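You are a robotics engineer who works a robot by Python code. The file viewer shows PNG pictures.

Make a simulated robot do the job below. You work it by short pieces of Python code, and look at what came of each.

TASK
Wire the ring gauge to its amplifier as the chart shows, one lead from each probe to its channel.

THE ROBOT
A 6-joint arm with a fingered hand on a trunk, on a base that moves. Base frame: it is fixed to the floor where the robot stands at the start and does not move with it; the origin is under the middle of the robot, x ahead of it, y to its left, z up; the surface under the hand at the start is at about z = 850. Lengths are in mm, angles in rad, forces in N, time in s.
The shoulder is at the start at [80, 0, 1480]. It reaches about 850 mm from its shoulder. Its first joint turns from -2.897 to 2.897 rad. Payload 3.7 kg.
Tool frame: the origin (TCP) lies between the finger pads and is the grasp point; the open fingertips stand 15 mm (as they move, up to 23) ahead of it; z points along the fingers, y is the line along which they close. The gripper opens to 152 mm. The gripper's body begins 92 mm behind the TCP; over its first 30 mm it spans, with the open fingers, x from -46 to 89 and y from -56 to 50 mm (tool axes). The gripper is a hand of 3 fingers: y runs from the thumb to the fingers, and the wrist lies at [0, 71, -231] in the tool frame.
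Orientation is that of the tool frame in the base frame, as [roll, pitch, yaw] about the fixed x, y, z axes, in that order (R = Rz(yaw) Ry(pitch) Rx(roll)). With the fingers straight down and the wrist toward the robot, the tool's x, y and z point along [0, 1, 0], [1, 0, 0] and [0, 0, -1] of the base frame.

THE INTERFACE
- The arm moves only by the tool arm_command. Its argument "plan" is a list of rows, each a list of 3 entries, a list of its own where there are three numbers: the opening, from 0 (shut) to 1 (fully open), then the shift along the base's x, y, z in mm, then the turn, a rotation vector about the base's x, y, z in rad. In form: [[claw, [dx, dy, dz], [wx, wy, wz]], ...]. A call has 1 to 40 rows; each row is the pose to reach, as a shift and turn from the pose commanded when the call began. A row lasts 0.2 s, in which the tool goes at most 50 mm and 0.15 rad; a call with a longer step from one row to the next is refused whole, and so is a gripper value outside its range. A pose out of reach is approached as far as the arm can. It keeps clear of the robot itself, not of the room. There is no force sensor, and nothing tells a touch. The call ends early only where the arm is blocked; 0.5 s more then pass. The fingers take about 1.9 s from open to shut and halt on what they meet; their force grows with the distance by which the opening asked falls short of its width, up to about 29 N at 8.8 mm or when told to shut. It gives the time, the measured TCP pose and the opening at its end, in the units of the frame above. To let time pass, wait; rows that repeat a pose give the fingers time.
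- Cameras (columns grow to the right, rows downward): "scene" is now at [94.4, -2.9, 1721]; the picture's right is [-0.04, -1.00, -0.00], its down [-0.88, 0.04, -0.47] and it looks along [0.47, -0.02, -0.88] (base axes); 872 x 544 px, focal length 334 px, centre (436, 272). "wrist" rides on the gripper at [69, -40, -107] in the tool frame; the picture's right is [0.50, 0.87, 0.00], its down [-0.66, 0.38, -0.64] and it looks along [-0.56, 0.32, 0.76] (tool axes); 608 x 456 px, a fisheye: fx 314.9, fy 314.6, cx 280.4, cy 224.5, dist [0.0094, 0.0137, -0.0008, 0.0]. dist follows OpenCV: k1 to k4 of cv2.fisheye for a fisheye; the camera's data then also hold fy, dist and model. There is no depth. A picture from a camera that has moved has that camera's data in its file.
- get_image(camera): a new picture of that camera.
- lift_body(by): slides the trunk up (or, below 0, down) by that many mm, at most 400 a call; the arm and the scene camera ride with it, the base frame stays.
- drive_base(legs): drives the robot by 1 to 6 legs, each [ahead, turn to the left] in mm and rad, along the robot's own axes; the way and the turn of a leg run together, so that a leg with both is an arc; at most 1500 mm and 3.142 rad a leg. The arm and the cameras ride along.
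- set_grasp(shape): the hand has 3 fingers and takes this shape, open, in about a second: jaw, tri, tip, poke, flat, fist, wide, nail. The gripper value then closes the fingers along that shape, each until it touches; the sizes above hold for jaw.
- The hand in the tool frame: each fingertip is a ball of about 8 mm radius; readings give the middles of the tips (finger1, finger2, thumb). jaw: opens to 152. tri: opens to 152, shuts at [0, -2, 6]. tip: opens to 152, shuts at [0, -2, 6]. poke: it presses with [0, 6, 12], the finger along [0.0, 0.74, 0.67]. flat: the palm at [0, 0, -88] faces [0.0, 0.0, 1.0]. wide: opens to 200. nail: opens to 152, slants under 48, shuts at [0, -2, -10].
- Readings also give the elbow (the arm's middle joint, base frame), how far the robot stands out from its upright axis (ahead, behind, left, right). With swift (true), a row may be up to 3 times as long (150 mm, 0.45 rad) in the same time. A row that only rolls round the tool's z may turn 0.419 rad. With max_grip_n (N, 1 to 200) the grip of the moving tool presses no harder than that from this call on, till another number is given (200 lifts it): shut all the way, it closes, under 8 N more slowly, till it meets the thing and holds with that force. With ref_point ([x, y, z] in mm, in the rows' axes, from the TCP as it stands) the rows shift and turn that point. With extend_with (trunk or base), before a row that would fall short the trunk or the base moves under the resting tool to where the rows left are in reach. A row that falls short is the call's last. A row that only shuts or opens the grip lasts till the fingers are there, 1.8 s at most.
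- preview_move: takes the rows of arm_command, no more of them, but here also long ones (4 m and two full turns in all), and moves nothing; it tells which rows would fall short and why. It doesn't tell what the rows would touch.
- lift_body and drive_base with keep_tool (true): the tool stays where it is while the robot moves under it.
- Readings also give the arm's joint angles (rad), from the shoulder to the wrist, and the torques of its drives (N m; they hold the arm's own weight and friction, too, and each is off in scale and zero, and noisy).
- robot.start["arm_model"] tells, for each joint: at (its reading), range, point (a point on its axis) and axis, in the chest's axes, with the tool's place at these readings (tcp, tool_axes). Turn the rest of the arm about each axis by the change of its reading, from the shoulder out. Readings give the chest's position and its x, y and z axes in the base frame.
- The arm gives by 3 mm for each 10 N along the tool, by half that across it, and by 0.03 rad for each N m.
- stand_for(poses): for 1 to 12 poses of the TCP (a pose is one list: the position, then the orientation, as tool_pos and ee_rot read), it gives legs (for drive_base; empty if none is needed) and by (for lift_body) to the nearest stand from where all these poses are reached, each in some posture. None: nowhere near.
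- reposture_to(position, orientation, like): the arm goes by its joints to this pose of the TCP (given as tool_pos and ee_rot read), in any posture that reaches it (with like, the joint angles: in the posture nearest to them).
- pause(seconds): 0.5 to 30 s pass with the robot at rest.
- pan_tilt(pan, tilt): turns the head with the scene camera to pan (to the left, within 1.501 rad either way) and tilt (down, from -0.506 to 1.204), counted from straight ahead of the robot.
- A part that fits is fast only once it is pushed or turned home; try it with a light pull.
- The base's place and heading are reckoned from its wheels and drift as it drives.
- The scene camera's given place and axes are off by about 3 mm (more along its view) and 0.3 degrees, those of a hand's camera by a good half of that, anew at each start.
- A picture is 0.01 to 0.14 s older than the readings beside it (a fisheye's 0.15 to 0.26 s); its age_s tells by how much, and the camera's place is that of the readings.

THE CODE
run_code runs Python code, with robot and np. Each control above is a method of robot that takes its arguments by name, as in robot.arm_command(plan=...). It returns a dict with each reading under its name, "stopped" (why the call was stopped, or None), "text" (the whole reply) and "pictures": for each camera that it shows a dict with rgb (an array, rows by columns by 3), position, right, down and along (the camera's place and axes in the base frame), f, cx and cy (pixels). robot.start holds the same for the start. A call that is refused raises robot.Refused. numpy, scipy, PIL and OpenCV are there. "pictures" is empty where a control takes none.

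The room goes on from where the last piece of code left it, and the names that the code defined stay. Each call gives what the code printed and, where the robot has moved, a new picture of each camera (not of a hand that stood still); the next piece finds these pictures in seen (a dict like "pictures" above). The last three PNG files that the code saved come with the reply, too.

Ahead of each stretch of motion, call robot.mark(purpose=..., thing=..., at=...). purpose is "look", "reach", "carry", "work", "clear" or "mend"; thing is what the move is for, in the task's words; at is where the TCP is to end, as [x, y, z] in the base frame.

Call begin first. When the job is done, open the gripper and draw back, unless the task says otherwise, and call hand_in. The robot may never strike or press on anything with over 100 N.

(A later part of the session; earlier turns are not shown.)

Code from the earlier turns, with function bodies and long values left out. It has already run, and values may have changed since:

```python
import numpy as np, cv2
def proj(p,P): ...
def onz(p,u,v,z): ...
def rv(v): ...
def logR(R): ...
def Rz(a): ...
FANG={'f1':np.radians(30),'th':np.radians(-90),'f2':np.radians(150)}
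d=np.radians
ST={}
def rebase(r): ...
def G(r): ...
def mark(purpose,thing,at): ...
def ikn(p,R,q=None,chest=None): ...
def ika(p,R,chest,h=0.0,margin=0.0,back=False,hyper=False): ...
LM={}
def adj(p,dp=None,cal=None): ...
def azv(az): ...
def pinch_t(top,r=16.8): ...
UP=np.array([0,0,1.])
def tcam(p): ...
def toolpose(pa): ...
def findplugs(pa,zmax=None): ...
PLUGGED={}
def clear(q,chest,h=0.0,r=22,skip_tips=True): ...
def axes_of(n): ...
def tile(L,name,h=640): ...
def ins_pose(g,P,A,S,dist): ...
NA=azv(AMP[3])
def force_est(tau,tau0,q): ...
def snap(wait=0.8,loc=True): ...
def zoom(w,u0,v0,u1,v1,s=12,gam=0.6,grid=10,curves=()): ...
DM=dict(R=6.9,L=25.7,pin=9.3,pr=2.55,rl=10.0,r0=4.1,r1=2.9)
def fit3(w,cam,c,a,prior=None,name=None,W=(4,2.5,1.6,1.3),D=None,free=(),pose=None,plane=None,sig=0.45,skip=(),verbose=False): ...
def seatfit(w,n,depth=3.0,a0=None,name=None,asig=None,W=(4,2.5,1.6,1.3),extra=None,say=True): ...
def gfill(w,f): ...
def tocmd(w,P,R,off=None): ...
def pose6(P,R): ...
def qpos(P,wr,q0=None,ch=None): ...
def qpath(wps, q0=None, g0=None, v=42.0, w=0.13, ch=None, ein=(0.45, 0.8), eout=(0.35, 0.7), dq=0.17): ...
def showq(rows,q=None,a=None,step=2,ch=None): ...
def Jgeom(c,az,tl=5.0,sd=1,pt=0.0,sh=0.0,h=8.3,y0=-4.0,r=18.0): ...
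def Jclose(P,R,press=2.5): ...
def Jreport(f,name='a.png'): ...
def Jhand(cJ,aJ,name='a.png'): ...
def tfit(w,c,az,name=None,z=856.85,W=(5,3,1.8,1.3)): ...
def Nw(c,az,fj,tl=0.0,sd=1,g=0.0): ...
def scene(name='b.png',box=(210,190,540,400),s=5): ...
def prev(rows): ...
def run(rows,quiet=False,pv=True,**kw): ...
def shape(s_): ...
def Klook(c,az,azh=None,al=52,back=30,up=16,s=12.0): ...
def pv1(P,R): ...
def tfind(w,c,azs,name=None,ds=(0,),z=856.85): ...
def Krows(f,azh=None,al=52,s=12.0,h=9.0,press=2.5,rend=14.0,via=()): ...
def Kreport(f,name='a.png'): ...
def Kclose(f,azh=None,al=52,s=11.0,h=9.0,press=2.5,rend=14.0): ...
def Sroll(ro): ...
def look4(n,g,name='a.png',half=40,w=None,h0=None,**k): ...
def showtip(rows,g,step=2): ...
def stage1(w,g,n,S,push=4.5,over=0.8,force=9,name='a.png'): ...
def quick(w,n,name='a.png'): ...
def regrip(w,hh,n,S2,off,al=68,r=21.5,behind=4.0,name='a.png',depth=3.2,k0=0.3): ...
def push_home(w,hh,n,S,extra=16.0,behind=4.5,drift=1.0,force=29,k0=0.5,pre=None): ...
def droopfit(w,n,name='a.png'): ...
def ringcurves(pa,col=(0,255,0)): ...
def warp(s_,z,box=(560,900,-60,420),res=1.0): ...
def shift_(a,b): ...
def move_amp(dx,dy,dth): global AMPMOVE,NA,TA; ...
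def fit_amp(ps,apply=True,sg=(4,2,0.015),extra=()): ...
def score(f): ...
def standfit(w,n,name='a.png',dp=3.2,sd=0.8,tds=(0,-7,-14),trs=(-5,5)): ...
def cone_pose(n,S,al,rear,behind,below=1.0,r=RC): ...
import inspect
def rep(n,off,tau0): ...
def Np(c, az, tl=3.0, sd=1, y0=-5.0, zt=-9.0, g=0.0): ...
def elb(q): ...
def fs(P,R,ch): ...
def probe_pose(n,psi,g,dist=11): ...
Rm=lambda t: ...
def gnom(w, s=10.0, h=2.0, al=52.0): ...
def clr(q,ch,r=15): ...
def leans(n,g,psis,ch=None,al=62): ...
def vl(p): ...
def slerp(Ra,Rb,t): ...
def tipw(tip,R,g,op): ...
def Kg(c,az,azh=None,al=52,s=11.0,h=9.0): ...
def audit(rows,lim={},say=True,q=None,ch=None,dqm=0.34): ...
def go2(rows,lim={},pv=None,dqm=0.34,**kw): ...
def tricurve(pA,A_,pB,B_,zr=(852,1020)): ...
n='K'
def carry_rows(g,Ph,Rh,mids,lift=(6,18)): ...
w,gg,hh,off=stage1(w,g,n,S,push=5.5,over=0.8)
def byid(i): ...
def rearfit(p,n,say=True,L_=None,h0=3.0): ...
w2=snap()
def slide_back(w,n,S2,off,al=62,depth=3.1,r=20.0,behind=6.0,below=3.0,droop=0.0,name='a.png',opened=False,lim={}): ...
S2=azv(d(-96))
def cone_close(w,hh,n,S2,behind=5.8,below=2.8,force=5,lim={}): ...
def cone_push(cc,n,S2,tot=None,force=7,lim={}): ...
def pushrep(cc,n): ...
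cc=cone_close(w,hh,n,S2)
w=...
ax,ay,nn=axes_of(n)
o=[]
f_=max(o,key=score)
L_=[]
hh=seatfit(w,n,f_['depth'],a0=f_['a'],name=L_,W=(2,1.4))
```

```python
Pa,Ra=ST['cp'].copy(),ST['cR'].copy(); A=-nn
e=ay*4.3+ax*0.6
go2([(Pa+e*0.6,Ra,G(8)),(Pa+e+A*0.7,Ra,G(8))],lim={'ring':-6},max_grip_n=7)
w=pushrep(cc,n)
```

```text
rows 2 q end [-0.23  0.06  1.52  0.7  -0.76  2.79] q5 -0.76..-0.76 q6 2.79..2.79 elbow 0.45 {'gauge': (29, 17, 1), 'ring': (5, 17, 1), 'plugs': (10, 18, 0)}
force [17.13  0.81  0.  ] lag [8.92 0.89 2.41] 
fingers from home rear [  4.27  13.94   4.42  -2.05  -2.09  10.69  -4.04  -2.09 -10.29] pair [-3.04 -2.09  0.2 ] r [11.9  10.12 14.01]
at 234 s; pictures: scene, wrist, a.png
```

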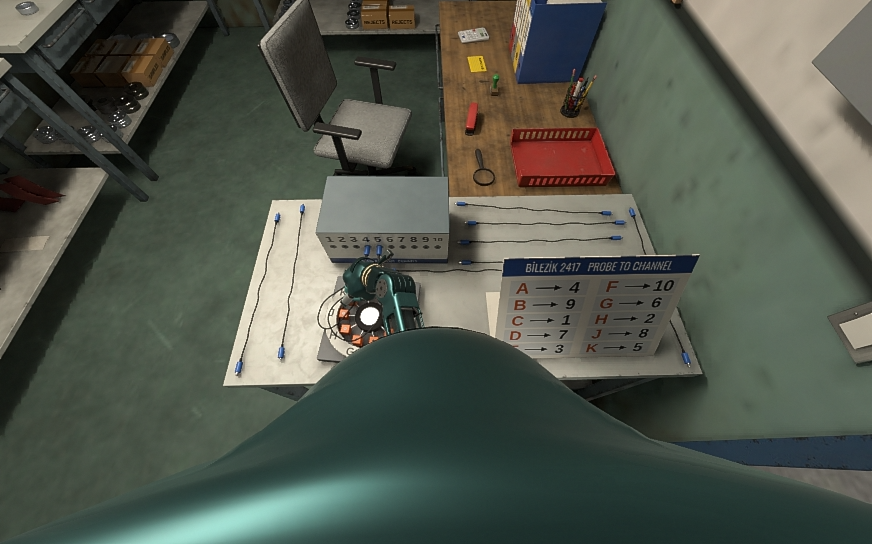

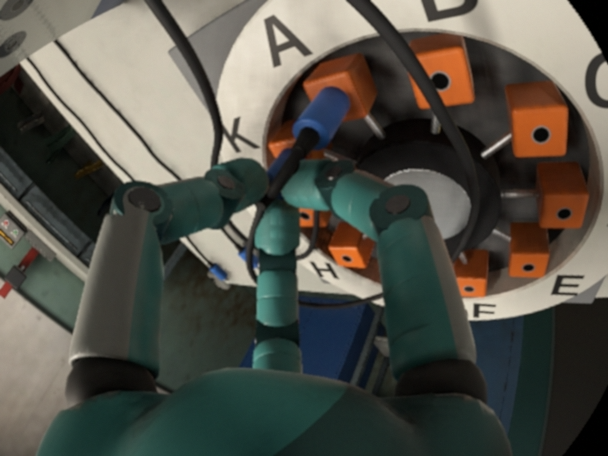

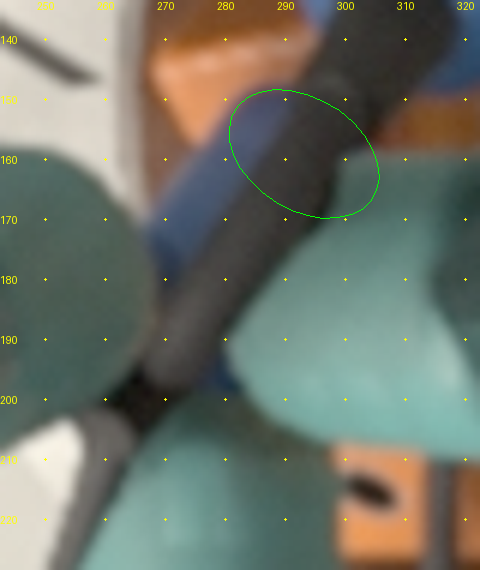

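```python
def rel_rows(n,S,unload,extra=0.0,r=22,back=34,up=0.0):
    A=-axes_of(n)[2]; Pa,Ra=ST['cp'].copy(),ST['cR'].copy(); z=Ra[:,2]; P1=Pa-A*unload
    rows=[(Pa+A*extra,Ra,G(8))] if extra else []
    return rows+[(Pa-A*unload*0.45,Ra,G(14)),(P1,Ra,G(r)),(P1-A*5-z*2,Ra,G(r)),(P1-A*8-z*back*0.45+UP*up*0.5,Ra,G(r)),(P1-A*9-z*back+UP*up,Ra,G(r))]
rows=rel_rows(n,S2,9.0,extra=1.8,back=26)
# keep the last joint off its end while rising
rows=rows[:-2]+[(P,Rz(a_)@R,o_) for (P,R,o_),a_ in zip(rows[-2:],(0.05,0.12))]
mark('clear','plug in probe K',rows[-1][0])
go2(rows,lim={'ring':-6,'plugs':0},max_grip_n=12)
w=snap(); hh=quick(w,n)
```

```text
rows 6 q end [-0.15  0.08  1.64  0.75 -1.    2.73] q5 -1.00..-0.76 q6 2.73..2.84 elbow 0.44 {'gauge': (27, 17, 0), 'ring': (3, 17, 0), 'plugs': (12, 18, 0)}
K: tip depth 9.8 right -0.2 down -0.2; tilt right -0.7 down 0.9; rms 0.37 n 54 [0.9 1.2]
at 236 s; pictures: scene, wrist, a.png
```

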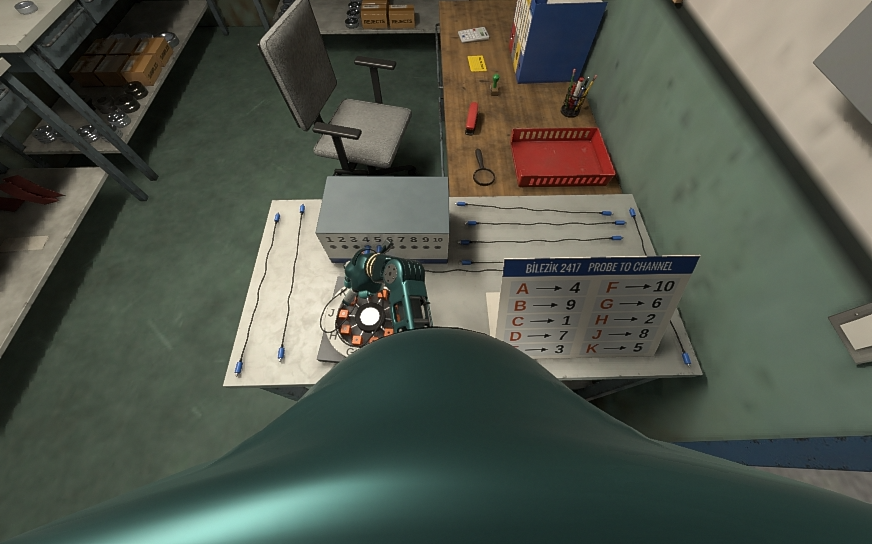

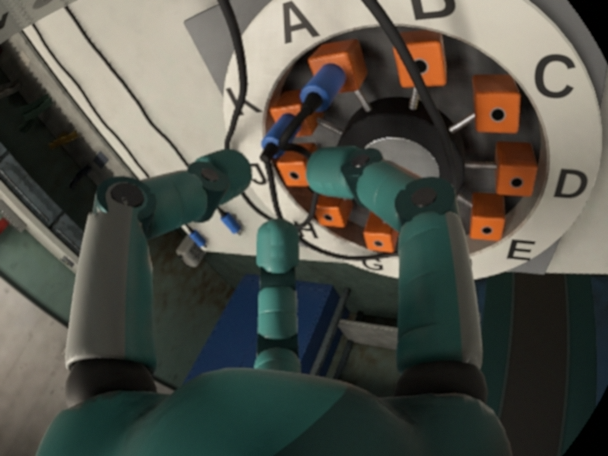

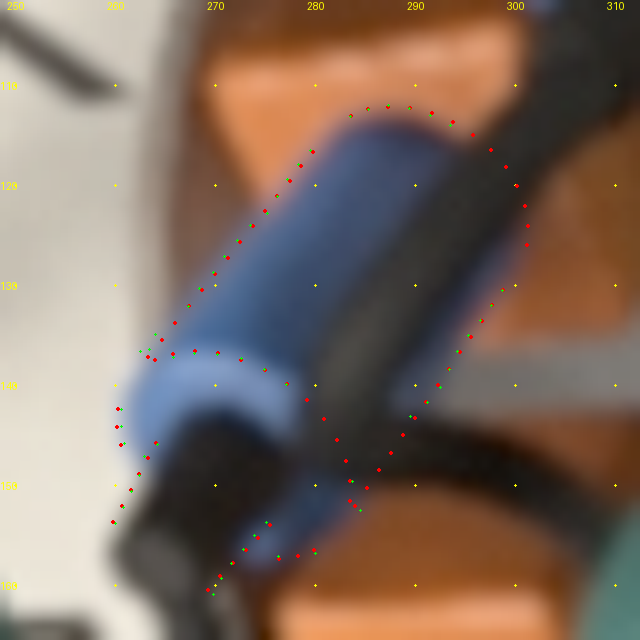

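```python
PLUGGED['K']=(LM['K'].copy(),UP.copy())
gK=gnom(dict(tips=np.array([[7,4,2.6],[-13.3,7.5,5.0],[-0.3,-15,5.0]])),11.0,3.0)
def Rv(yd,tl=0.0,td=0.0):
    y=azv(d(yd)); z=-UP; R=np.stack([np.cross(y,z),y,z],1); return rv(np.cross(-UP,azv(d(td)))*d(tl))@R
def spans(o,st):
    r_=[]
    for a_ in o:
        if r_ and r_[-1][1]==a_-st: r_[-1][1]=a_
        else: r_.append([a_,a_])
    return ' '.join('%d..%d'%tuple(v) for v in r_)
def okq(P,R,ch,cm=4,r=22,h=None):
    h=ST['h'] if h is None else h
    for q in ika(P,R,ch,h,margin=0.04):
        if abs(q[3])>2.0 or q[2]<0.3 or q[4]>-0.2 or elb(q)<0.02: continue
        c_=clear(q,ch,h,r=r)
        if min(v[0] for k,v in c_.items() if k!='table')>=cm: return q
    return None
def ymap(P,ch,**k): return spans([yd for yd in range(-180,180,10) if okq(np.array(P,float),Rv(yd),ch,**k) is not None],10)
def kmap(x,y,ch,**k): return spans([az for az in range(-180,180,10) if okq(*Kg((x,y,856.85),az),ch,**k) is not None],10)
for dz in (0,-70,-130):
    ch=ST['chest']+np.array([0,0,dz]); print('=== trunk',ch[2])
    for P in ((407,469,848),(377,570,848),(250,480,900),(90,490,930),(420,520,848)): print('J',P,ymap(P,ch))
    for P in ((560,470),(600,470),(640,470),(420,520)): print('K',P,kmap(*P,ch))
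    leans('G',gK,(-75,-90),ch)
    for n_ in ('s6',): print(n_,fs(*ins_pose(gK,LM[n_],NA,Sroll(27),0),ch))
```

```text
=== trunk 1479.3
J (407, 469, 848) -180..-130 -110..-50 160..170
J (377, 570, 848) 
J (250, 480, 900) -180..-120 -90..30 120..170
J (90, 490, 930) -180..-90 -70..30 170..170
J (420, 520, 848) -150..-130 -110..-100
K (560, 470) 0..40
K (600, 470) 
K (640, 470) 
K (420, 520) 0..80
-75 [ 0.01 -0.09  1.56  1.16 -1.21  2.25] {'ring': (1, 17)} || [-0.13 -0.13  1.76  0.92 -1.14  2.44] {'ring': (16, 17)}
-90 [-0.02 -0.23  1.69  1.13 -0.93  2.38] {'ring': (1, 17)} || [-0.2  -0.24  1.86  0.77 -0.89  2.68] {'ring': (16, 17)}
s6 [ 0.09  0.1   1.36  1.18 -1.15  0.49] (-1, 'amp', 17)
=== trunk 1409.3
J (407, 469, 848) -180..-140 -110..-10 120..170
J (377, 570, 848) -170..-130 -100..-60
J (250, 480, 900) -180..-120 -90..-10 160..170
J (90, 490, 930) -170..-100 -70..10
J (420, 520, 848) -180..-130 -110..-50 160..170
K (560, 470) -30..70
K (600, 470) -20..60
K (640, 470) -10..40
K (420, 520) -20..100
-75 [ 0.01 -0.11  1.85  1.08 -1.32  2.5 ] {'ring': (1, 17)} || [-0.13 -0.12  2.01  0.85 -1.31  2.65] {'ring': (16, 17)}
-90 [-0.02 -0.25  1.98  0.98 -1.06  2.65] {'ring': (1, 17)} || [-0.2  -0.23  2.12  0.65 -1.09  2.89] {'ring': (16, 17)}
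s6 [ 0.09  0.08  1.65  1.08 -1.26  0.75] (-1, 'amp', 17)
=== trunk 1349.3
J (407, 469, 848) -180..-140 -110..-10 120..170
J (377, 570, 848) -180..-130 -100..-30 160..170
J (250, 480, 900) -180..-120 -90..-30
J (90, 490, 930) -150..-100 -70..-10
J (420, 520, 848) -180..-140 -110..-20 130..170
K (560, 470) -40..80
K (600, 470) -30..70
K (640, 470) -20..60
K (420, 520) -30..110
-75 [ 0.01 -0.08  2.05  1.04 -1.44  2.71] {'ring': (1, 17)} || [-0.13 -0.06  2.2   0.81 -1.47  2.83] {'ring': (16, 17)}
-90 [-0.02 -0.23  2.19  0.89 -1.2   2.86] {'ring': (1, 17)} || --
s6 [ 0.09  0.1   1.85  1.03 -1.37  0.95] (-1, 'amp', 17)
at 236 s; pictures: none, as the robot has not moved
```

```python
def Nq(c,az,single='f2',side=1,tl=1.5,pt=0.0,y0=4.5,zt=-9.0,g=0.0):
    # nail pose; the single finger lies on the plug's left (side=1) or right (-1); tl raises that side; pt raises the pin
    ph=d(az+90*side); fa=FANG[single]; x=azv(ph+fa); R=np.stack([x,np.cross(-UP,x),-UP],1)
    R=rv(np.cross(azv(d(az)),UP)*d(pt))@rv(np.cross(azv(ph),UP)*d(tl))@R
    return np.asarray(c,float)-R@np.array([y0*np.cos(fa),y0*np.sin(fa),zt]),R,g
print(FANG)
ch2=ST['chest']+np.array([0,0,-70])
cN=np.array([406.7,469.2,856.85])
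P,R,_=Nq(cN,180); print(np.round(R,2),P,fs(P,R,ch2))
for c,az,tl in (((300,475,885),180,0),((190,480,915),175,0),((85,490,935),165,0),((200,520,915),140,0),((330,525,885),115,0),((420,520,857),100,0),((420,520,857),95,0),((420,520,857),90,0),((420,520,857),90,10),((420,520,857),90,-10),((440,510,857),85,0),((470,510,857),85,0)):
    P,R,_=Nq(c,az,tl=tl); print(c,az,tl,fs(P,R,ch2))
```

```text
{'f1': np.float64(0.5235987755982988), 'th': np.float64(-1.5707963267948966), 'f2': np.float64(2.6179938779914944)}
[[ 0.5   0.87 -0.  ]
 [ 0.87 -0.5  -0.03]
 [-0.02  0.01 -1.  ]] [406.7  473.46 847.74] [-0.87  0.64  0.76  0.66 -1.59  1.32] (50, 'gauge', 29)
(300, 475, 885) 180 0 [-1.06  0.37  1.34  0.7  -1.69  1.65] (103, 'gauge', 29)
(190, 480, 915) 175 0 [-1.32  0.24  1.65  0.65 -1.62  2.03] (206, 'gauge', 19)
(85, 490, 935) 165 0 [-1.62  0.22  1.77  0.46 -1.45  2.45] (241, 'ring', 6)
(200, 520, 915) 140 0 [-1.38  0.26  1.62  0.37 -1.29  2.58] (200, 'gauge', 19)
(330, 525, 885) 115 0 [-1.14  0.36  1.37  0.27 -1.07  2.72] (128, 'gauge', 19)
(420, 520, 857) 100 0 [-0.99  0.49  1.04  0.21 -0.86  2.8 ] (114, 'gauge', 19)
(420, 520, 857) 95 0 [-1.01  0.48  1.05  0.13 -0.85  2.94] (110, 'gauge', 19)
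(420, 520, 857) 90 0 --
(420, 520, 857) 90 10 [-0.95  0.57  0.9   0.25 -0.89  2.97] (107, 'gauge', 19)
(420, 520, 857) 90 -10 --
(440, 510, 857) 85 0 --
(470, 510, 857) 85 0 --
at 236 s; pictures: none, as the robot has not moved
```

```python
Pn,Rn,_=Nq(cN,180)
Pa,Ra=ST['cp'].copy(),ST['cR'].copy(); qa=ikn(Pa,Ra)
Pt=Pn+UP*135; qt=okq(Pt,Rn,ST['chest']); print(qt)
wr=lambda t:qa[3:]+(qt[3:]-qa[3:])*t
rows=qpath([(qpos(Pa+[-8,12,45],wr(0.15)),G(22)),(qpos((455,385,1025),wr(0.62)),G(22)),(qt,G(22))]); showq(rows,step=2)
mark('reach','near plug of the lead for G and 6',Pn)
go2(rows)
shape('nail')
Pl=Pn+UP*(70+28)
rows=[(Pt+(Pl-Pt)*t,Rn,o_) for t,o_ in zip(np.linspace(0,1,8)[1:],np.linspace(1,G(22),8)[1:])]
go2(rows,pv=False,max_grip_n=29)
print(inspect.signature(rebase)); r=robot.lift_body(by=-70); rebase(r); print(ST['cp'],ST['p'],ST['chest'],ST['cg'])
w=snap(); L_=[]; f=tfind(w,cN[:2],(180,),L_,ds=(-3,0,3)); print(f); tile(L_,'a.png'); print(w['tips'],'cmd-tool',ST['cp']-toolpose(adj(w))[0])
```

```text
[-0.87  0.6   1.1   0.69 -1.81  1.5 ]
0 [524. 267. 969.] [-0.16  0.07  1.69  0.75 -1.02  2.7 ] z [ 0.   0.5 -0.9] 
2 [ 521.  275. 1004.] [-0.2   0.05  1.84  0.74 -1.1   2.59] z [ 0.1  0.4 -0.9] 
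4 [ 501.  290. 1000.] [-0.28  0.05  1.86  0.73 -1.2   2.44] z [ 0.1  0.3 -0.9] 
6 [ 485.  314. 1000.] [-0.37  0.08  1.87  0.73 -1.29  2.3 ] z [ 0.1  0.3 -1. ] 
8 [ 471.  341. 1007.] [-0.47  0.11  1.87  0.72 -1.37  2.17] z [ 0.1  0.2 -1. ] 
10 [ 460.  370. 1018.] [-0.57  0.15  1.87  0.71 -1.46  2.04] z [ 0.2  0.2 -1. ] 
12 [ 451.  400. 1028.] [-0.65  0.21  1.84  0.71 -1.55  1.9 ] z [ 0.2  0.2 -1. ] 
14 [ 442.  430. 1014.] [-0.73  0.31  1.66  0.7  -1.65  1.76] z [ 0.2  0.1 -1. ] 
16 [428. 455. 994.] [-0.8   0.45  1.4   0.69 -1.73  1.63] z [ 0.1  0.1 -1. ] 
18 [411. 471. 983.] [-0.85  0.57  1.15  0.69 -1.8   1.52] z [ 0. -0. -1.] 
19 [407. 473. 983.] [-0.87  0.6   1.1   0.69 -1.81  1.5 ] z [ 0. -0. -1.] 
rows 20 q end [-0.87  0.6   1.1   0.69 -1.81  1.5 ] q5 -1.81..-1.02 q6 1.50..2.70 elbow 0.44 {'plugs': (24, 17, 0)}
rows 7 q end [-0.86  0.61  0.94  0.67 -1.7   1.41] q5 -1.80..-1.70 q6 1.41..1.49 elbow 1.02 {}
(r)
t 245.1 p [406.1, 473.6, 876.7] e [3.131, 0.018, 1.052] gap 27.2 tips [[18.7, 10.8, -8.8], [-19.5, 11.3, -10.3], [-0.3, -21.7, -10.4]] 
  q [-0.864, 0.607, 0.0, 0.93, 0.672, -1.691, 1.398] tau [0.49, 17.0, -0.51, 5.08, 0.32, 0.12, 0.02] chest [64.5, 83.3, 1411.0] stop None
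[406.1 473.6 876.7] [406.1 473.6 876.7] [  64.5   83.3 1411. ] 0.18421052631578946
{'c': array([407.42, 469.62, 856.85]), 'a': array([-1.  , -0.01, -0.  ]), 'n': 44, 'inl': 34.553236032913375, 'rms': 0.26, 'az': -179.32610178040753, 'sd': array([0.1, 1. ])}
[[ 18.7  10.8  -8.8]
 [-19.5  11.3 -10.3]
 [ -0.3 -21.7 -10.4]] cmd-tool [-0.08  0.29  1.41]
at 245 s; pictures: scene, wrist, a.png
```

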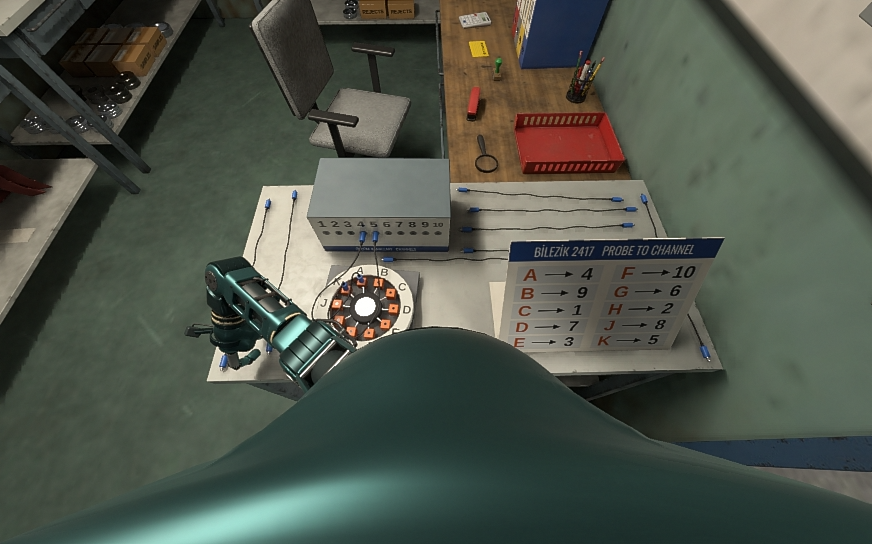

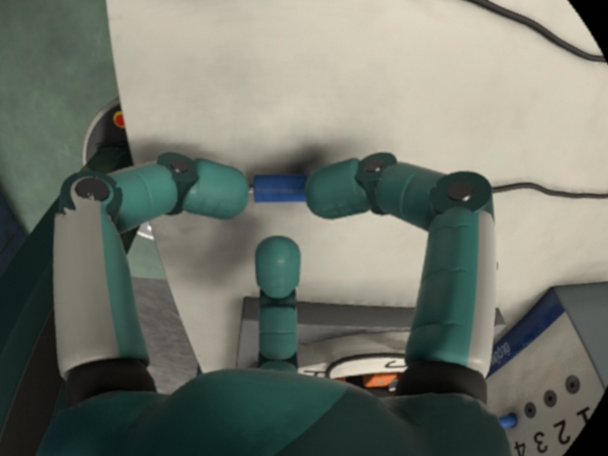

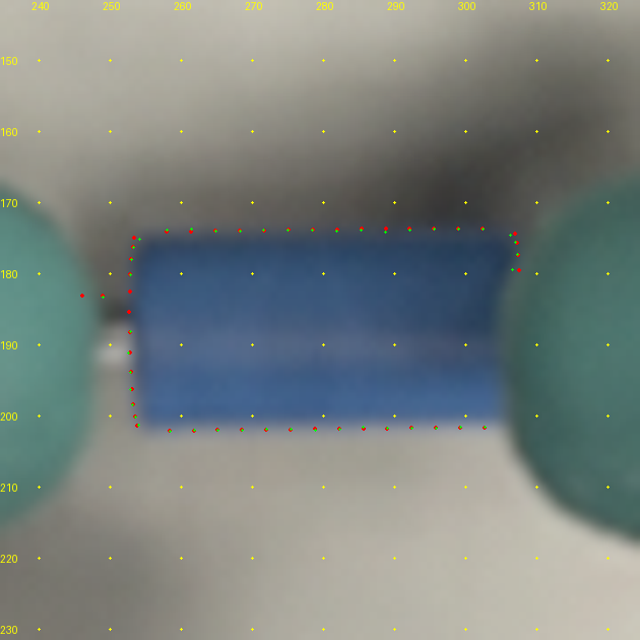

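```python
def nail_pick(w,f,single,side,tl=1.5,pt=0.0,sh=0.0,lim={},name='a.png'):
    off=ST['cp']-toolpose(adj(w))[0]; off[2]=np.clip(off[2],-1,1)*0.5
    P,R,_=Nq(f['c']-f['a']*sh,f['az'],single,side,tl,pt); P=P+off; Pa,Ra=ST['cp'].copy(),ST['cR'].copy()
    rows=[(P+UP*max(12,(Pa[2]-P[2])*0.5),R,G(22)),(P+UP*4,R,G(22)),(P,R,G(22)),(P,R,0.0)]
    go2(rows,lim={**{'table':-3},**lim},max_grip_n=5)
    return nail_rep(f,name)
def nail_rep(f,name='a.png',fj=None):
    w=snap(); tp,tR=toolpose(adj(w)); L_=[]
    if fj is None:
        f2=tfind(w,f['c'],(f['az'],),L_,ds=(-1.5,0,1.5),z=f['c'][2]); fj=dict(c=tR.T@(f2['c']-tp),a=tR.T@f2['a'])
    else:
        c0,a0=fj['c'],fj['a']; fj=fit3(w,tcam(w),c0,a0,prior=lambda c,a:np.r_[(c-c0)/1.5,(a-a0)/0.08],name=L_,W=(5,3,1.8))
    a=fj['a']; l=np.cross(a,UP); l/=np.linalg.norm(l); u=np.cross(a,l)
    print('in hand c',fj['c'],'a',a,'fingers (along,lat,up)',((w['tips']-fj['c'])@np.stack([a,l,u],1)).ravel(),'plug at',tp+tR@fj['c'],'cmd-tool',ST['cp']-tp)
    if L_: tile(L_,name,h=420)
    return w,fj
w,fj=nail_pick(w,f,'f2',1)
```

```text
rows 4 q end [-0.87  0.66  0.72  0.66 -1.58  1.3 ] q5 -1.64..-1.58 q6 1.30..1.35 elbow 1.06 {'table': (26, 24, 2)}
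in hand c [-3.28  1.31 -8.63] a [-0.49 -0.87  0.  ] fingers (along,lat,up) [-15.46 -12.55   1.36  -0.62  14.68  -0.33  16.28 -12.72   1.37] plug at [407.32 469.84 856.85] cmd-tool [-0.49  1.09  0.12]
at 247 s; pictures: scene, wrist, a.png
```

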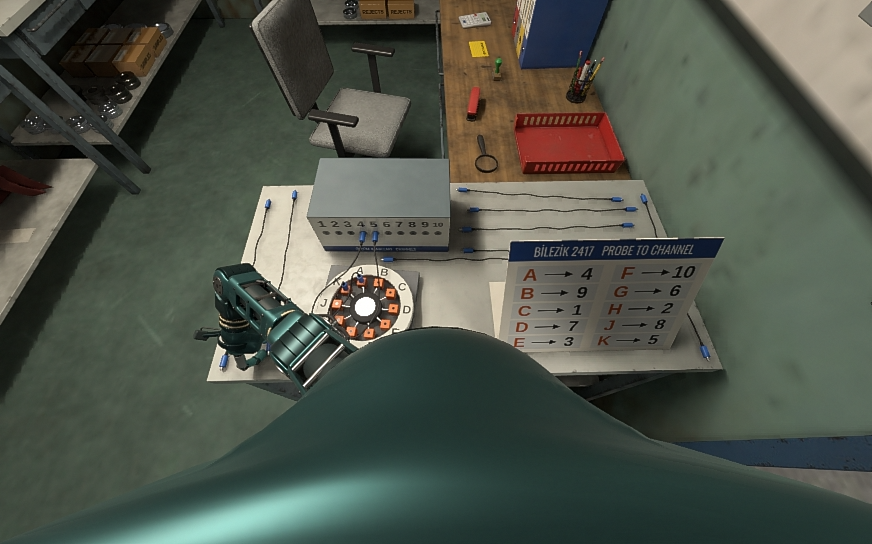

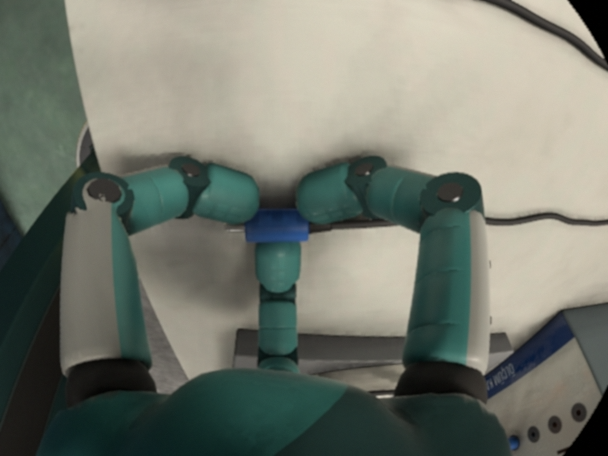

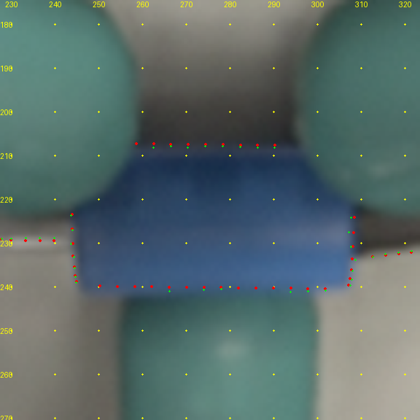

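```python
def NW(c,az,fj,Rg,tl=0.0,g=0.0,pt=0.0):
    a=Rg@fj['a']; R=Rz(d(az)-np.arctan2(a[1],a[0]))@Rg; R=rv(np.cross(azv(d(az)),UP)*d(pt))@rv(azv(d(az))*d(tl))@R
    return np.asarray(c,float)-R@fj['c'],R,g
Rg=ST['cR'].copy(); Pa=ST['cp'].copy(); zc=856.85+(ST['cp']-toolpose(adj(w))[0])[2]
lift=[(Pa+UP*7,Rg,0.0),(Pa+UP*15+[-4,0,0],Rg,0.0)]
out=qpath([NW((300,476,890),179,fj,Rg),NW((190,482,915),174,fj,Rg),NW((95,492,932),166,fj,Rg)],q0=ikn(*lift[-1][:2]),g0=0.0,v=38,ein=(0.6,))
back=qpath([NW((200,517,918),142,fj,Rg,3),NW((335,522,892),113,fj,Rg,5),NW((425,519,872),95,fj,Rg,5),NW((428,519,zc+1.2),95,fj,Rg,5)],q0=ikn(*out[-1][:2]),g0=0.0,v=42,eout=(0.2,0.5))
rows=lift+out+back; showq(rows,a=fj['a'],step=3)
mark('carry','lead for G and 6, laid within reach',rows[-1][0])
go2(rows,lim={'table':-3},max_grip_n=5)
s_=scene('b.png',box=(190,170,420,400),s=5)
w=snap(); tp,tR=toolpose(adj(w)); print('plug',tp+tR@fj['c'],w['tips'])
```

```text
0 [407. 474. 855.] [-0.87  0.65  0.77  0.66 -1.6   1.32] z [ 0. -0. -1.] az 179 el 0
3 [351. 478. 871.] [-0.96  0.49  1.11  0.69 -1.69  1.51] z [-0. -0. -1.] az 179 el 0
6 [243. 481. 894.] [-1.19  0.31  1.5   0.68 -1.67  1.86] z [ 0. -0. -1.] az 176 el 0
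9 [135. 491. 918.] [-1.47  0.25  1.69  0.58 -1.55  2.25] z [-0. -0. -1.] az 169 el 0
12 [110. 499. 922.] [-1.55  0.25  1.7   0.49 -1.47  2.42] z [-0. -0. -1.] az 162 el 0
15 [195. 518. 910.] [-1.37  0.31  1.57  0.44 -1.38  2.54] z [-0.  -0.1 -1. ] az 143 el 0
18 [291. 524. 893.] [-1.18  0.38  1.4   0.37 -1.24  2.67] z [-0.1 -0.1 -1. ] az 122 el 0
21 [392. 520. 876.] [-1.    0.49  1.15  0.29 -1.05  2.82] z [-0.1 -0.  -1. ] az 101 el 0
24 [430. 519. 849.] [-0.95  0.57  0.9   0.28 -0.87  2.84] z [-0.1 -0.  -1. ] az 94 el 0
rows 25 q end [-0.95  0.57  0.9   0.28 -0.87  2.84] q5 -1.70..-0.87 q6 1.32..2.87 elbow 0.66 {'table': (25, 19, 24)}
plug [426.51 519.77 857.49] [[ 13.9   7.5 -11.6]
 [-15.1   9.4  -9.8]
 [  0.2 -17.5 -11. ]]
at 252 s; pictures: scene, wrist, b.png
```

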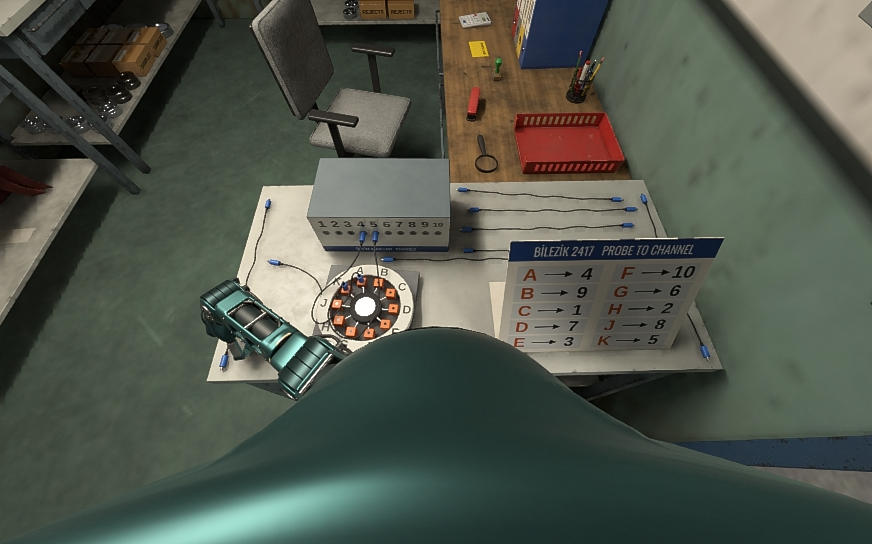

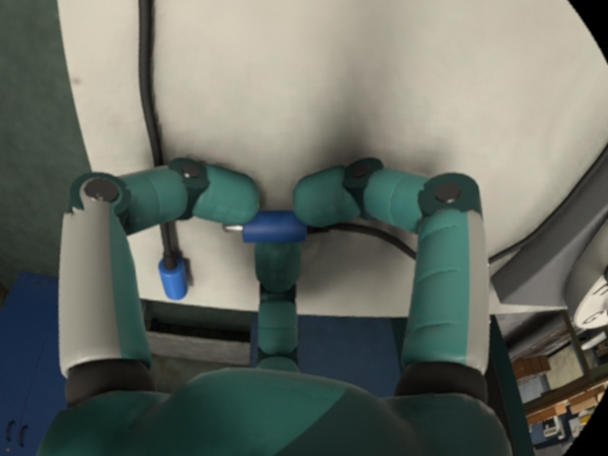

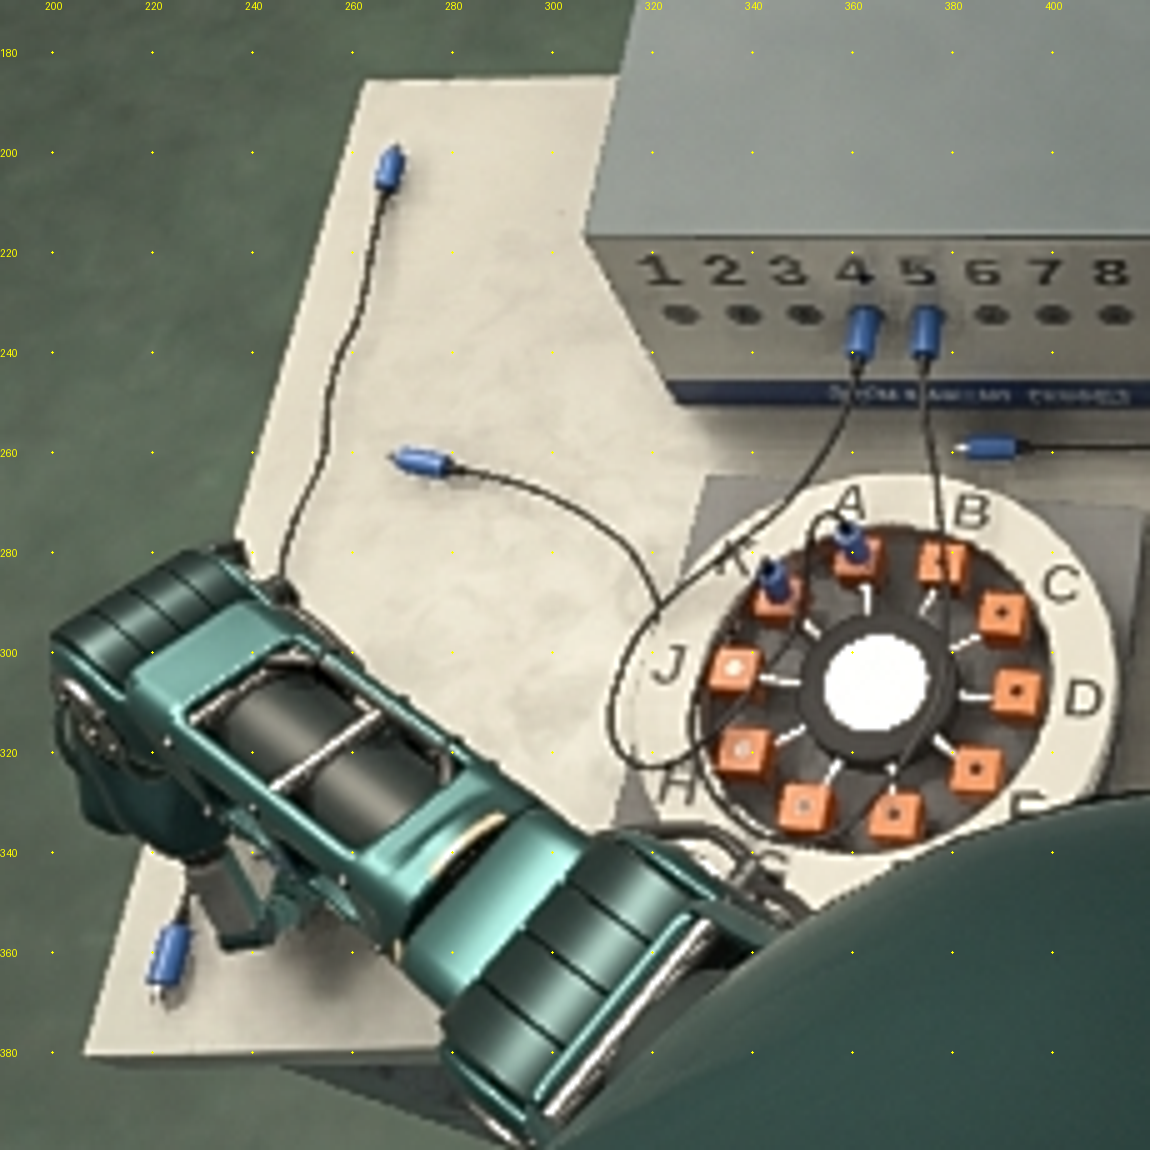

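```python
print(onz(s_,274,261.7,856.85),onz(s_,267.5,260.5,856.85),onz(s_,282,263.3,856.85))
w,fj=nail_rep(None,fj=fj); tp,tR=toolpose(adj(w)); cN=tp+tR@fj['c']; aN=tR@fj['a']; azN=np.degrees(np.arctan2(aN[1],aN[0])); print(cN,azN)
for az in (85,90,95,100,105): print(az,fs(*Kg((cN[0],cN[1],856.85),az),ST['chest']))
for ro in (20,27,34): print(ro,fs(*ins_pose(gK,LM['s6'],NA,Sroll(ro),-3),ST['chest']),clr(okq(*ins_pose(gK,LM['s6'],NA,Sroll(ro),-3),ST['chest'],cm=-20),ST['chest']))
for ro in (-20,-27,-34): print(ro,fs(*ins_pose(gK,LM['s6'],NA,Sroll(ro),-3),ST['chest']),clr(okq(*ins_pose(gK,LM['s6'],NA,Sroll(ro),-3),ST['chest'],cm=-20),ST['chest']))
```

```text
[645.65 494.97 856.85] [650.69 513.5  856.85] [639.08 472.21 856.85]
in hand c [-4.24  0.67 -9.3 ] a [-0.51 -0.86 -0.01] fingers (along,lat,up) [-15.04 -12.19   2.52  -2.03  13.78   0.53  13.44 -13.02   1.51] plug at [425.98 520.75 858.21] cmd-tool [ 1.4  -0.84  0.67]
[425.98 520.75 858.21] 95.98173401074709
85 [-0.72  0.43  0.99  0.75 -1.57 -0.08] (50, 'gauge', 32)
90 [-0.7   0.49  0.88  0.73 -1.6  -0.19] (50, 'gauge', 32)
95 [-0.7   0.56  0.75  0.7  -1.62 -0.3 ] (50, 'ring', 33)
100 [-0.69  0.66  0.57  0.67 -1.61 -0.42] (50, 'ring', 33)
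105 --
20 [ 0.03  0.09  1.69  0.93 -1.26  0.82] (-4, 'amp', 17) {'amp': (0, 17), 'plugs': (4, 23)}
27 [ 0.08  0.08  1.64  1.08 -1.25  0.75] (-4, 'amp', 17) {'amp': (0, 17), 'plugs': (7, 23)}
34 [ 0.13  0.09  1.56  1.23 -1.26  0.68] (-4, 'amp', 17) {'amp': (0, 17), 'plugs': (9, 22)}
-20 [-0.33  0.17  1.74  0.11 -1.41  1.08] (-4, 'amp', 17) {'amp': (0, 17), 'plugs': (-5, 23)}
-27 [-0.39  0.2   1.7  -0.02 -1.44  1.1 ] (-4, 'amp', 17) {'amp': (0, 17), 'plugs': (-3, 23)}
-34 [-0.45  0.23  1.64 -0.14 -1.47  1.11] (-4, 'amp', 17) {'amp': (0, 17), 'plugs': (0, 23)}
at 252 s; pictures: a.png
```

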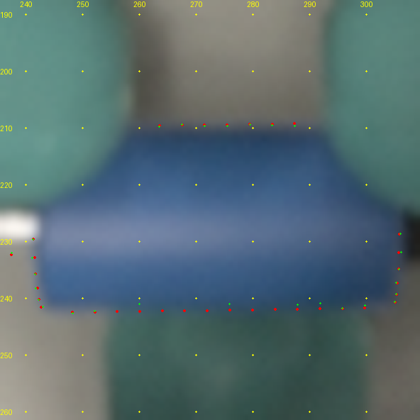

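```python
Pa,Ra=ST['cp'].copy(),ST['cR'].copy()
P1,R1,_=NW((427,515,cN[2]-1.0),91,fj,Ra); P1=P1+(ST['cp']-tp)
rows=[(P1,R1,0.0),(P1,R1,G(23)),(P1+UP*14,R1,G(24)),(P1+UP*42+[0,-3,0],R1,G(24)),(P1+UP*62+[0,-6,0],R1,G(24))]
mark('clear','plug laid down',rows[-1][0])
go2(rows,lim={'table':-3},max_grip_n=12)
shape('jaw')
w=snap(); L_=[]; o=[(c,a) for c,a,uv in findplugs(adj(w)) if np.hypot(*(c[:2]-[427,515]))<70]; print(o)
f=tfind(w,o[0][0][:2],(80,90,100),L_,ds=(-4,0,4)); print(f); tile(L_,'a.png',h=420)
```

```text
Traceback (most recent call last):
  File "code217", line 5, in <module>
    go2(rows,lim={'table':-3},max_grip_n=12)
    ~~~^^^^^^^^^^^^^^^^^^^^^^^^^^^^^^^^^^^^^
  File "code195", line 18, in go2
    audit(rows,lim,dqm=dqm); return run(rows,pv=(len(rows)>6 if pv is None else pv),quiet=True,**kw)
    ~~~~~^^^^^^^^^^^^^^^^^^
  File "code195", line 4, in audit
    q2=ikn(P,R,q,ch)
AssertionError: ('no IK', array([431.34, 506.66, 910.19]))
at 252 s; pictures: none, as the robot has not moved
```

```python
P1,R1,_=NW((427,515,cN[2]-1.0),92,fj,Ra); P1=P1+(ST['cp']-tp)
rows=[(P1,R1,0.0),(P1,R1,G(23)),(P1+UP*14,R1,G(24)),(P1+UP*42+[0,-3,0],Rz(0.13)@R1,G(24)),(P1+UP*62+[0,-6,0],Rz(0.26)@R1,G(24))]
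mark('clear','plug laid down',rows[-1][0])
go2(rows,lim={'table':-3},max_grip_n=12)
shape('jaw')
w=snap(); L_=[]; o=[(c,a) for c,a,uv in findplugs(adj(w)) if np.hypot(*(c[:2]-[427,515]))<70]; print(o)
f=tfind(w,o[0][0][:2],(80,90,100),L_,ds=(-4,0,4)); print(f); tile(L_,'a.png',h=420)
```

```text
rows 5 q end [-0.91  0.54  1.19  0.36 -1.19  2.69] q5 -1.19..-0.88 q6 2.69..2.95 elbow 0.95 {'table': (24, 19, 0)}
[(array([421.49, 517.47, 856.6 ]), np.int32(1001))]
{'c': array([421.93, 518.39, 856.85]), 'a': array([ 0.21,  0.98, -0.  ]), 'n': 85, 'inl': 72.32954947800067, 'rms': 0.41, 'az': 78.10563700069808, 'sd': array([0.1, 0.4])}
at 255 s; pictures: scene, wrist, a.png
```

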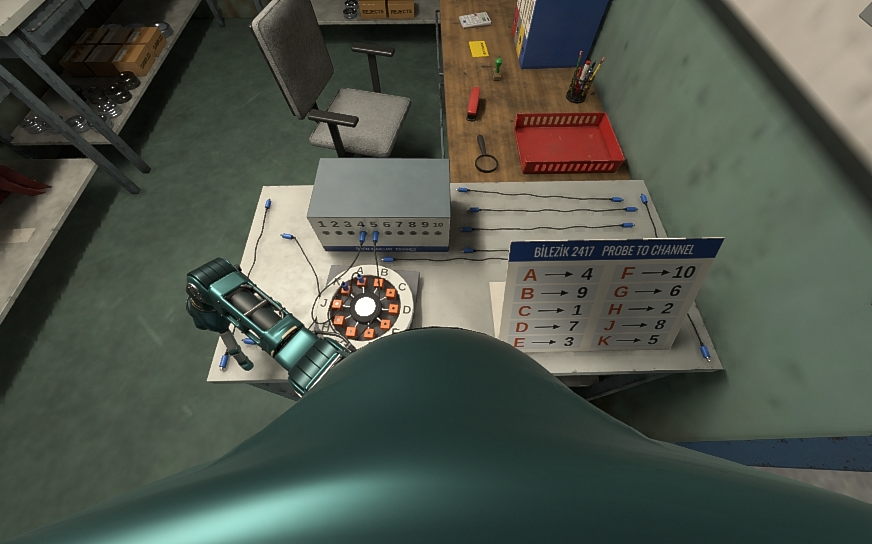

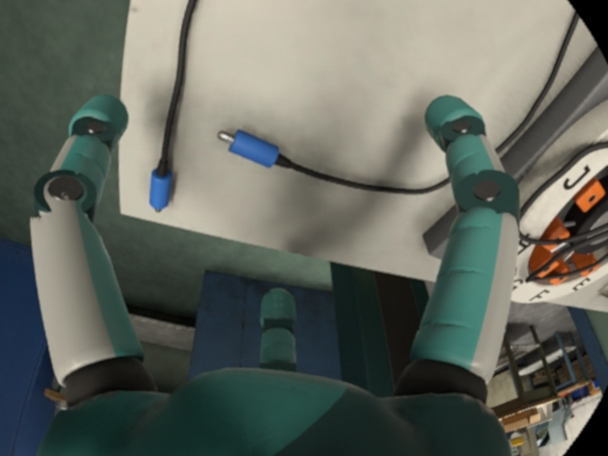

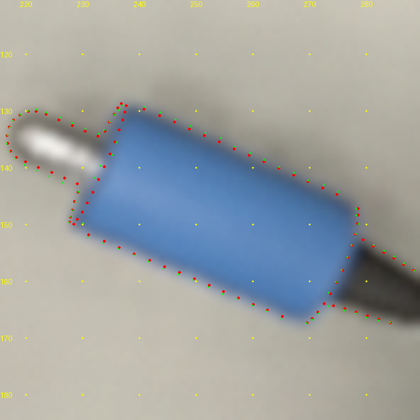

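```python
s_=scene('b.png',box=(230,190,420,350),s=6)
o=[(c,a,uv) for c,a,uv in findplugs(s_) if c[1]>380]; print(o)
for z in (1330,1280,1220):
    ch=np.array([*ST['chest'][:2],z]); print(z,[kmap(x,y,ch) for x,y in ((700,480),(730,490),(750,500),(730,440))],fs(*ins_pose(gK,LM['s6'],NA,Sroll(27),-3),ch))
leans('G',gK,(-60,-80,-150,180,150,120))
```

```text
[(array([422.94, 517.91, 856.6 ]), np.int32(29), array([249.55, 341.34])), (array([379.08, 567.49, 856.6 ]), np.int32(39), array([224.64, 360.77]))]
1330 ['-10..40', '', '', '-10..20'] [ 0.08  0.12  1.9   1.02 -1.41  1.02] (-4, 'amp', 17)
1280 ['-20..40', '0..30', '', '-20..20'] [ 0.08  0.18  2.03  1.   -1.51  1.18] (-4, 'amp', 17)
1220 ['-30..40', '-20..30', '0..20', '-30..20'] [ 0.08  0.29  2.15  1.   -1.63  1.36] (-4, 'amp', 17)
-60 [-0.01  0.04  1.68  1.14 -1.53  2.38] {'ring': (1, 17)} || [-0.12  0.    1.88  0.96 -1.51  2.48] {'ring': (16, 17)}
-80 [ 0.   -0.16  1.89  1.05 -1.23  2.54] {'ring': (1, 17)} || [-0.15 -0.16  2.04  0.79 -1.23  2.72] {'ring': (16, 17)}
-150 [-1.06 -0.38  2.07 -1.08 -1.26 -1.23] {'ring': (1, 17)} || [-0.97 -0.27  2.14 -0.9  -1.38 -1.56] {'ring': (16, 17)}
180 [-1.23 -0.11  1.85 -1.18 -1.91 -0.98] {'ring': (1, 17)} || [-1.11 -0.05  1.94 -1.08 -1.92 -1.24] {'ring': (16, 17)}
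150 -- || --
120 -- || --
at 255 s; pictures: b.png
```

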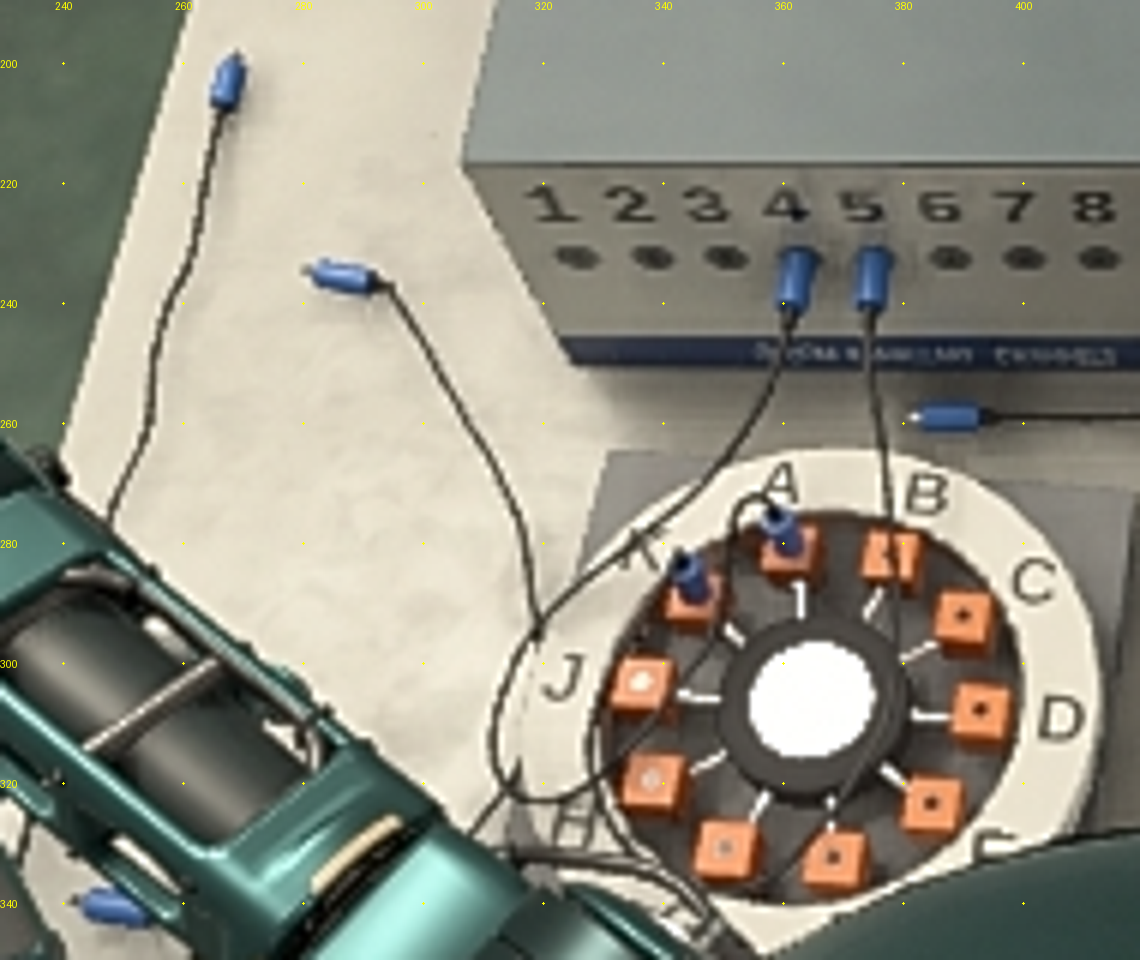

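```python
def Kapproach(c,az,azh=None,al=52,mids=(),back=27,up=15,lim={},rel=None,dry=False):
    c=np.array([c[0],c[1],856.85 if len(c)<3 else c[2]]); Pk,Rk=Kg(c,az,azh,al); Pl=Pk-Rk[:,2]*back+UP*up
    qa=ikn(ST['cp'],ST['cR']); ql=okq(Pl,Rk,ST['chest'],cm=-50); assert ql is not None,'look pose'
    wps=[(qpos(P,qa[3:]+(ql[3:]-qa[3:])*t),o_) for t,P,o_ in mids]+[(ql,G(22))]
    rows=qpath(wps)
    if dry: showq(rows); audit(rows,lim); return rows
    go2(rows,lim,max_grip_n=29); return Kfind(c,az)
def Kfind(c,az,name='a.png'):
    w=snap(); L_=[]; f=tfind(w,c[:2],(az-8,az,az+8),L_,ds=(-3,0,3),z=c[2]); print(f,'cmd-tool',ST['cp']-toolpose(adj(w))[0]); tile(L_,name,h=420); return w,f
mark('reach','plug for channel 6',Kg(f['c'],f['az'])[0])
w,f=Kapproach(f['c'],f['az'],mids=[(0.3,(425,500,935),0.55),(0.75,(418,490,935),G(22))])
```

```text
rows 20 q end [-0.71  0.27  1.37  0.76 -1.65  0.15] q5 -1.65..-1.20 q6 0.15..2.64 elbow 0.59 {}
{'c': array([422.81, 518.54, 856.85]), 'a': array([ 0.21,  0.98, -0.  ]), 'n': 38, 'inl': 32.68864214681655, 'rms': 0.26, 'az': 77.96983243181454, 'sd': array([0.2, 1. ])} cmd-tool [ 0.43  1.19 -0.52]
at 260 s; pictures: scene, wrist, a.png
```

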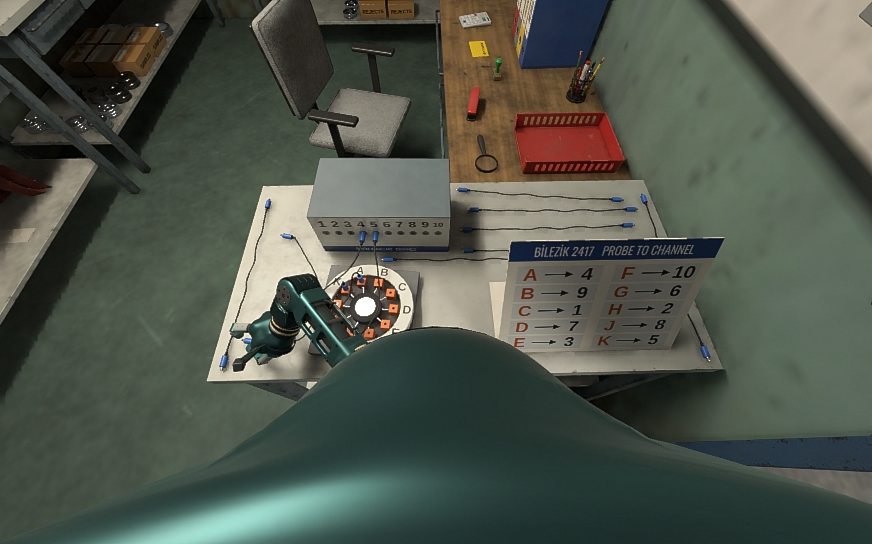

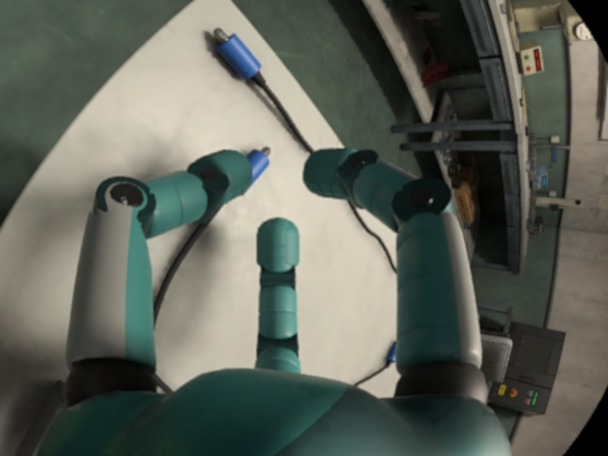

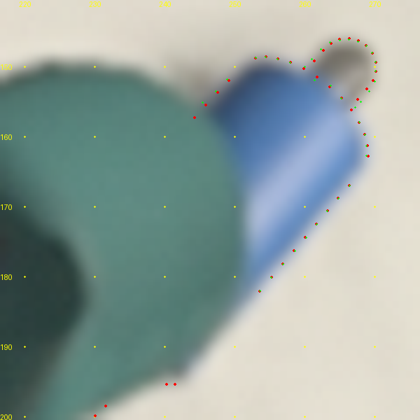

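```python
def Kgrasp(w,f,azh=None,al=51,s=11.0,press=3.0,lim={}):
    off=ST['cp']-toolpose(adj(w))[0]; off[2]=np.clip(off[2],-1,1)*0.5
    Pk,Rk=Kg(f['c'],f['az'],azh,al,s,9.0); Pk=Pk+off*[0.7,0.7,1]; Pa=ST['cp']; dz=0.5*np.sin(d(al)); D=Pk-Pa
    rows=[(Pa+D*[0.45,0.45,0.3],Rk,G(22)),(Pa+D*[0.9,0.9,0.7],Rk,G(22)),(Pk,Rk,G(22)),(Pk-UP*(dz*2.5+press*0.4),Rk,G(19.5)),(Pk-UP*(dz*5+press*0.8),Rk,G(17)),(Pk-UP*(dz*6+press),Rk,G(14))]
    go2(rows,{**{'table':-3},**lim},max_grip_n=7)
    w=snap(); pa=adj(w); tp,tR=toolpose(pa); Tt=w['tips']@tR.T+tp; a=azv(d(f['az'])); l=np.cross(UP,a); c0=f['c']+l*((Tt[1:].mean(0)-f['c'])@l); L_=[]
    f2=tfind(w,c0,(f['az'],),L_,ds=(-2,0,2.5),z=f['c'][2]); fg=(Tt-f2['c'])@np.stack([f2['a'],np.cross(UP,f2['a']),UP],1)
    print('cmd-tool',ST['cp']-tp,'c',f2['c'],'az %.1f n %d rms %.2f'%(f2['az'],f2['n'],f2['rms']),'fingers',fg.ravel(),'s=%.1f h=%.1f'%(fg[1:,0].mean()+DM['L']/2,fg[1:,2].mean())); tile(L_,'a.png',h=420)
    g=gfill(w,dict(c=tR.T@(f2['c']-tp),a=tR.T@f2['a'])); g['h']=float(fg[1:,2].mean()); return w,f2,g
w,f2,g=Kgrasp(w,f)
```

```text
rows 6 q end [-0.75  0.36  1.1   0.75 -1.5   0.06] q5 -1.61..-1.50 q6 0.06..0.14 elbow 0.72 {'table': (9, 29, 5)}
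cmd-tool [ 0.34 -2.76 -1.77] c [422.44 520.9  856.85] az 78.9 n 45 rms 0.45 fingers [  7.47   0.49  16.92  -1.46 -13.67   2.39  -2.58  13.72   2.47] s=10.8 h=2.4
at 261 s; pictures: scene, wrist, a.png
```

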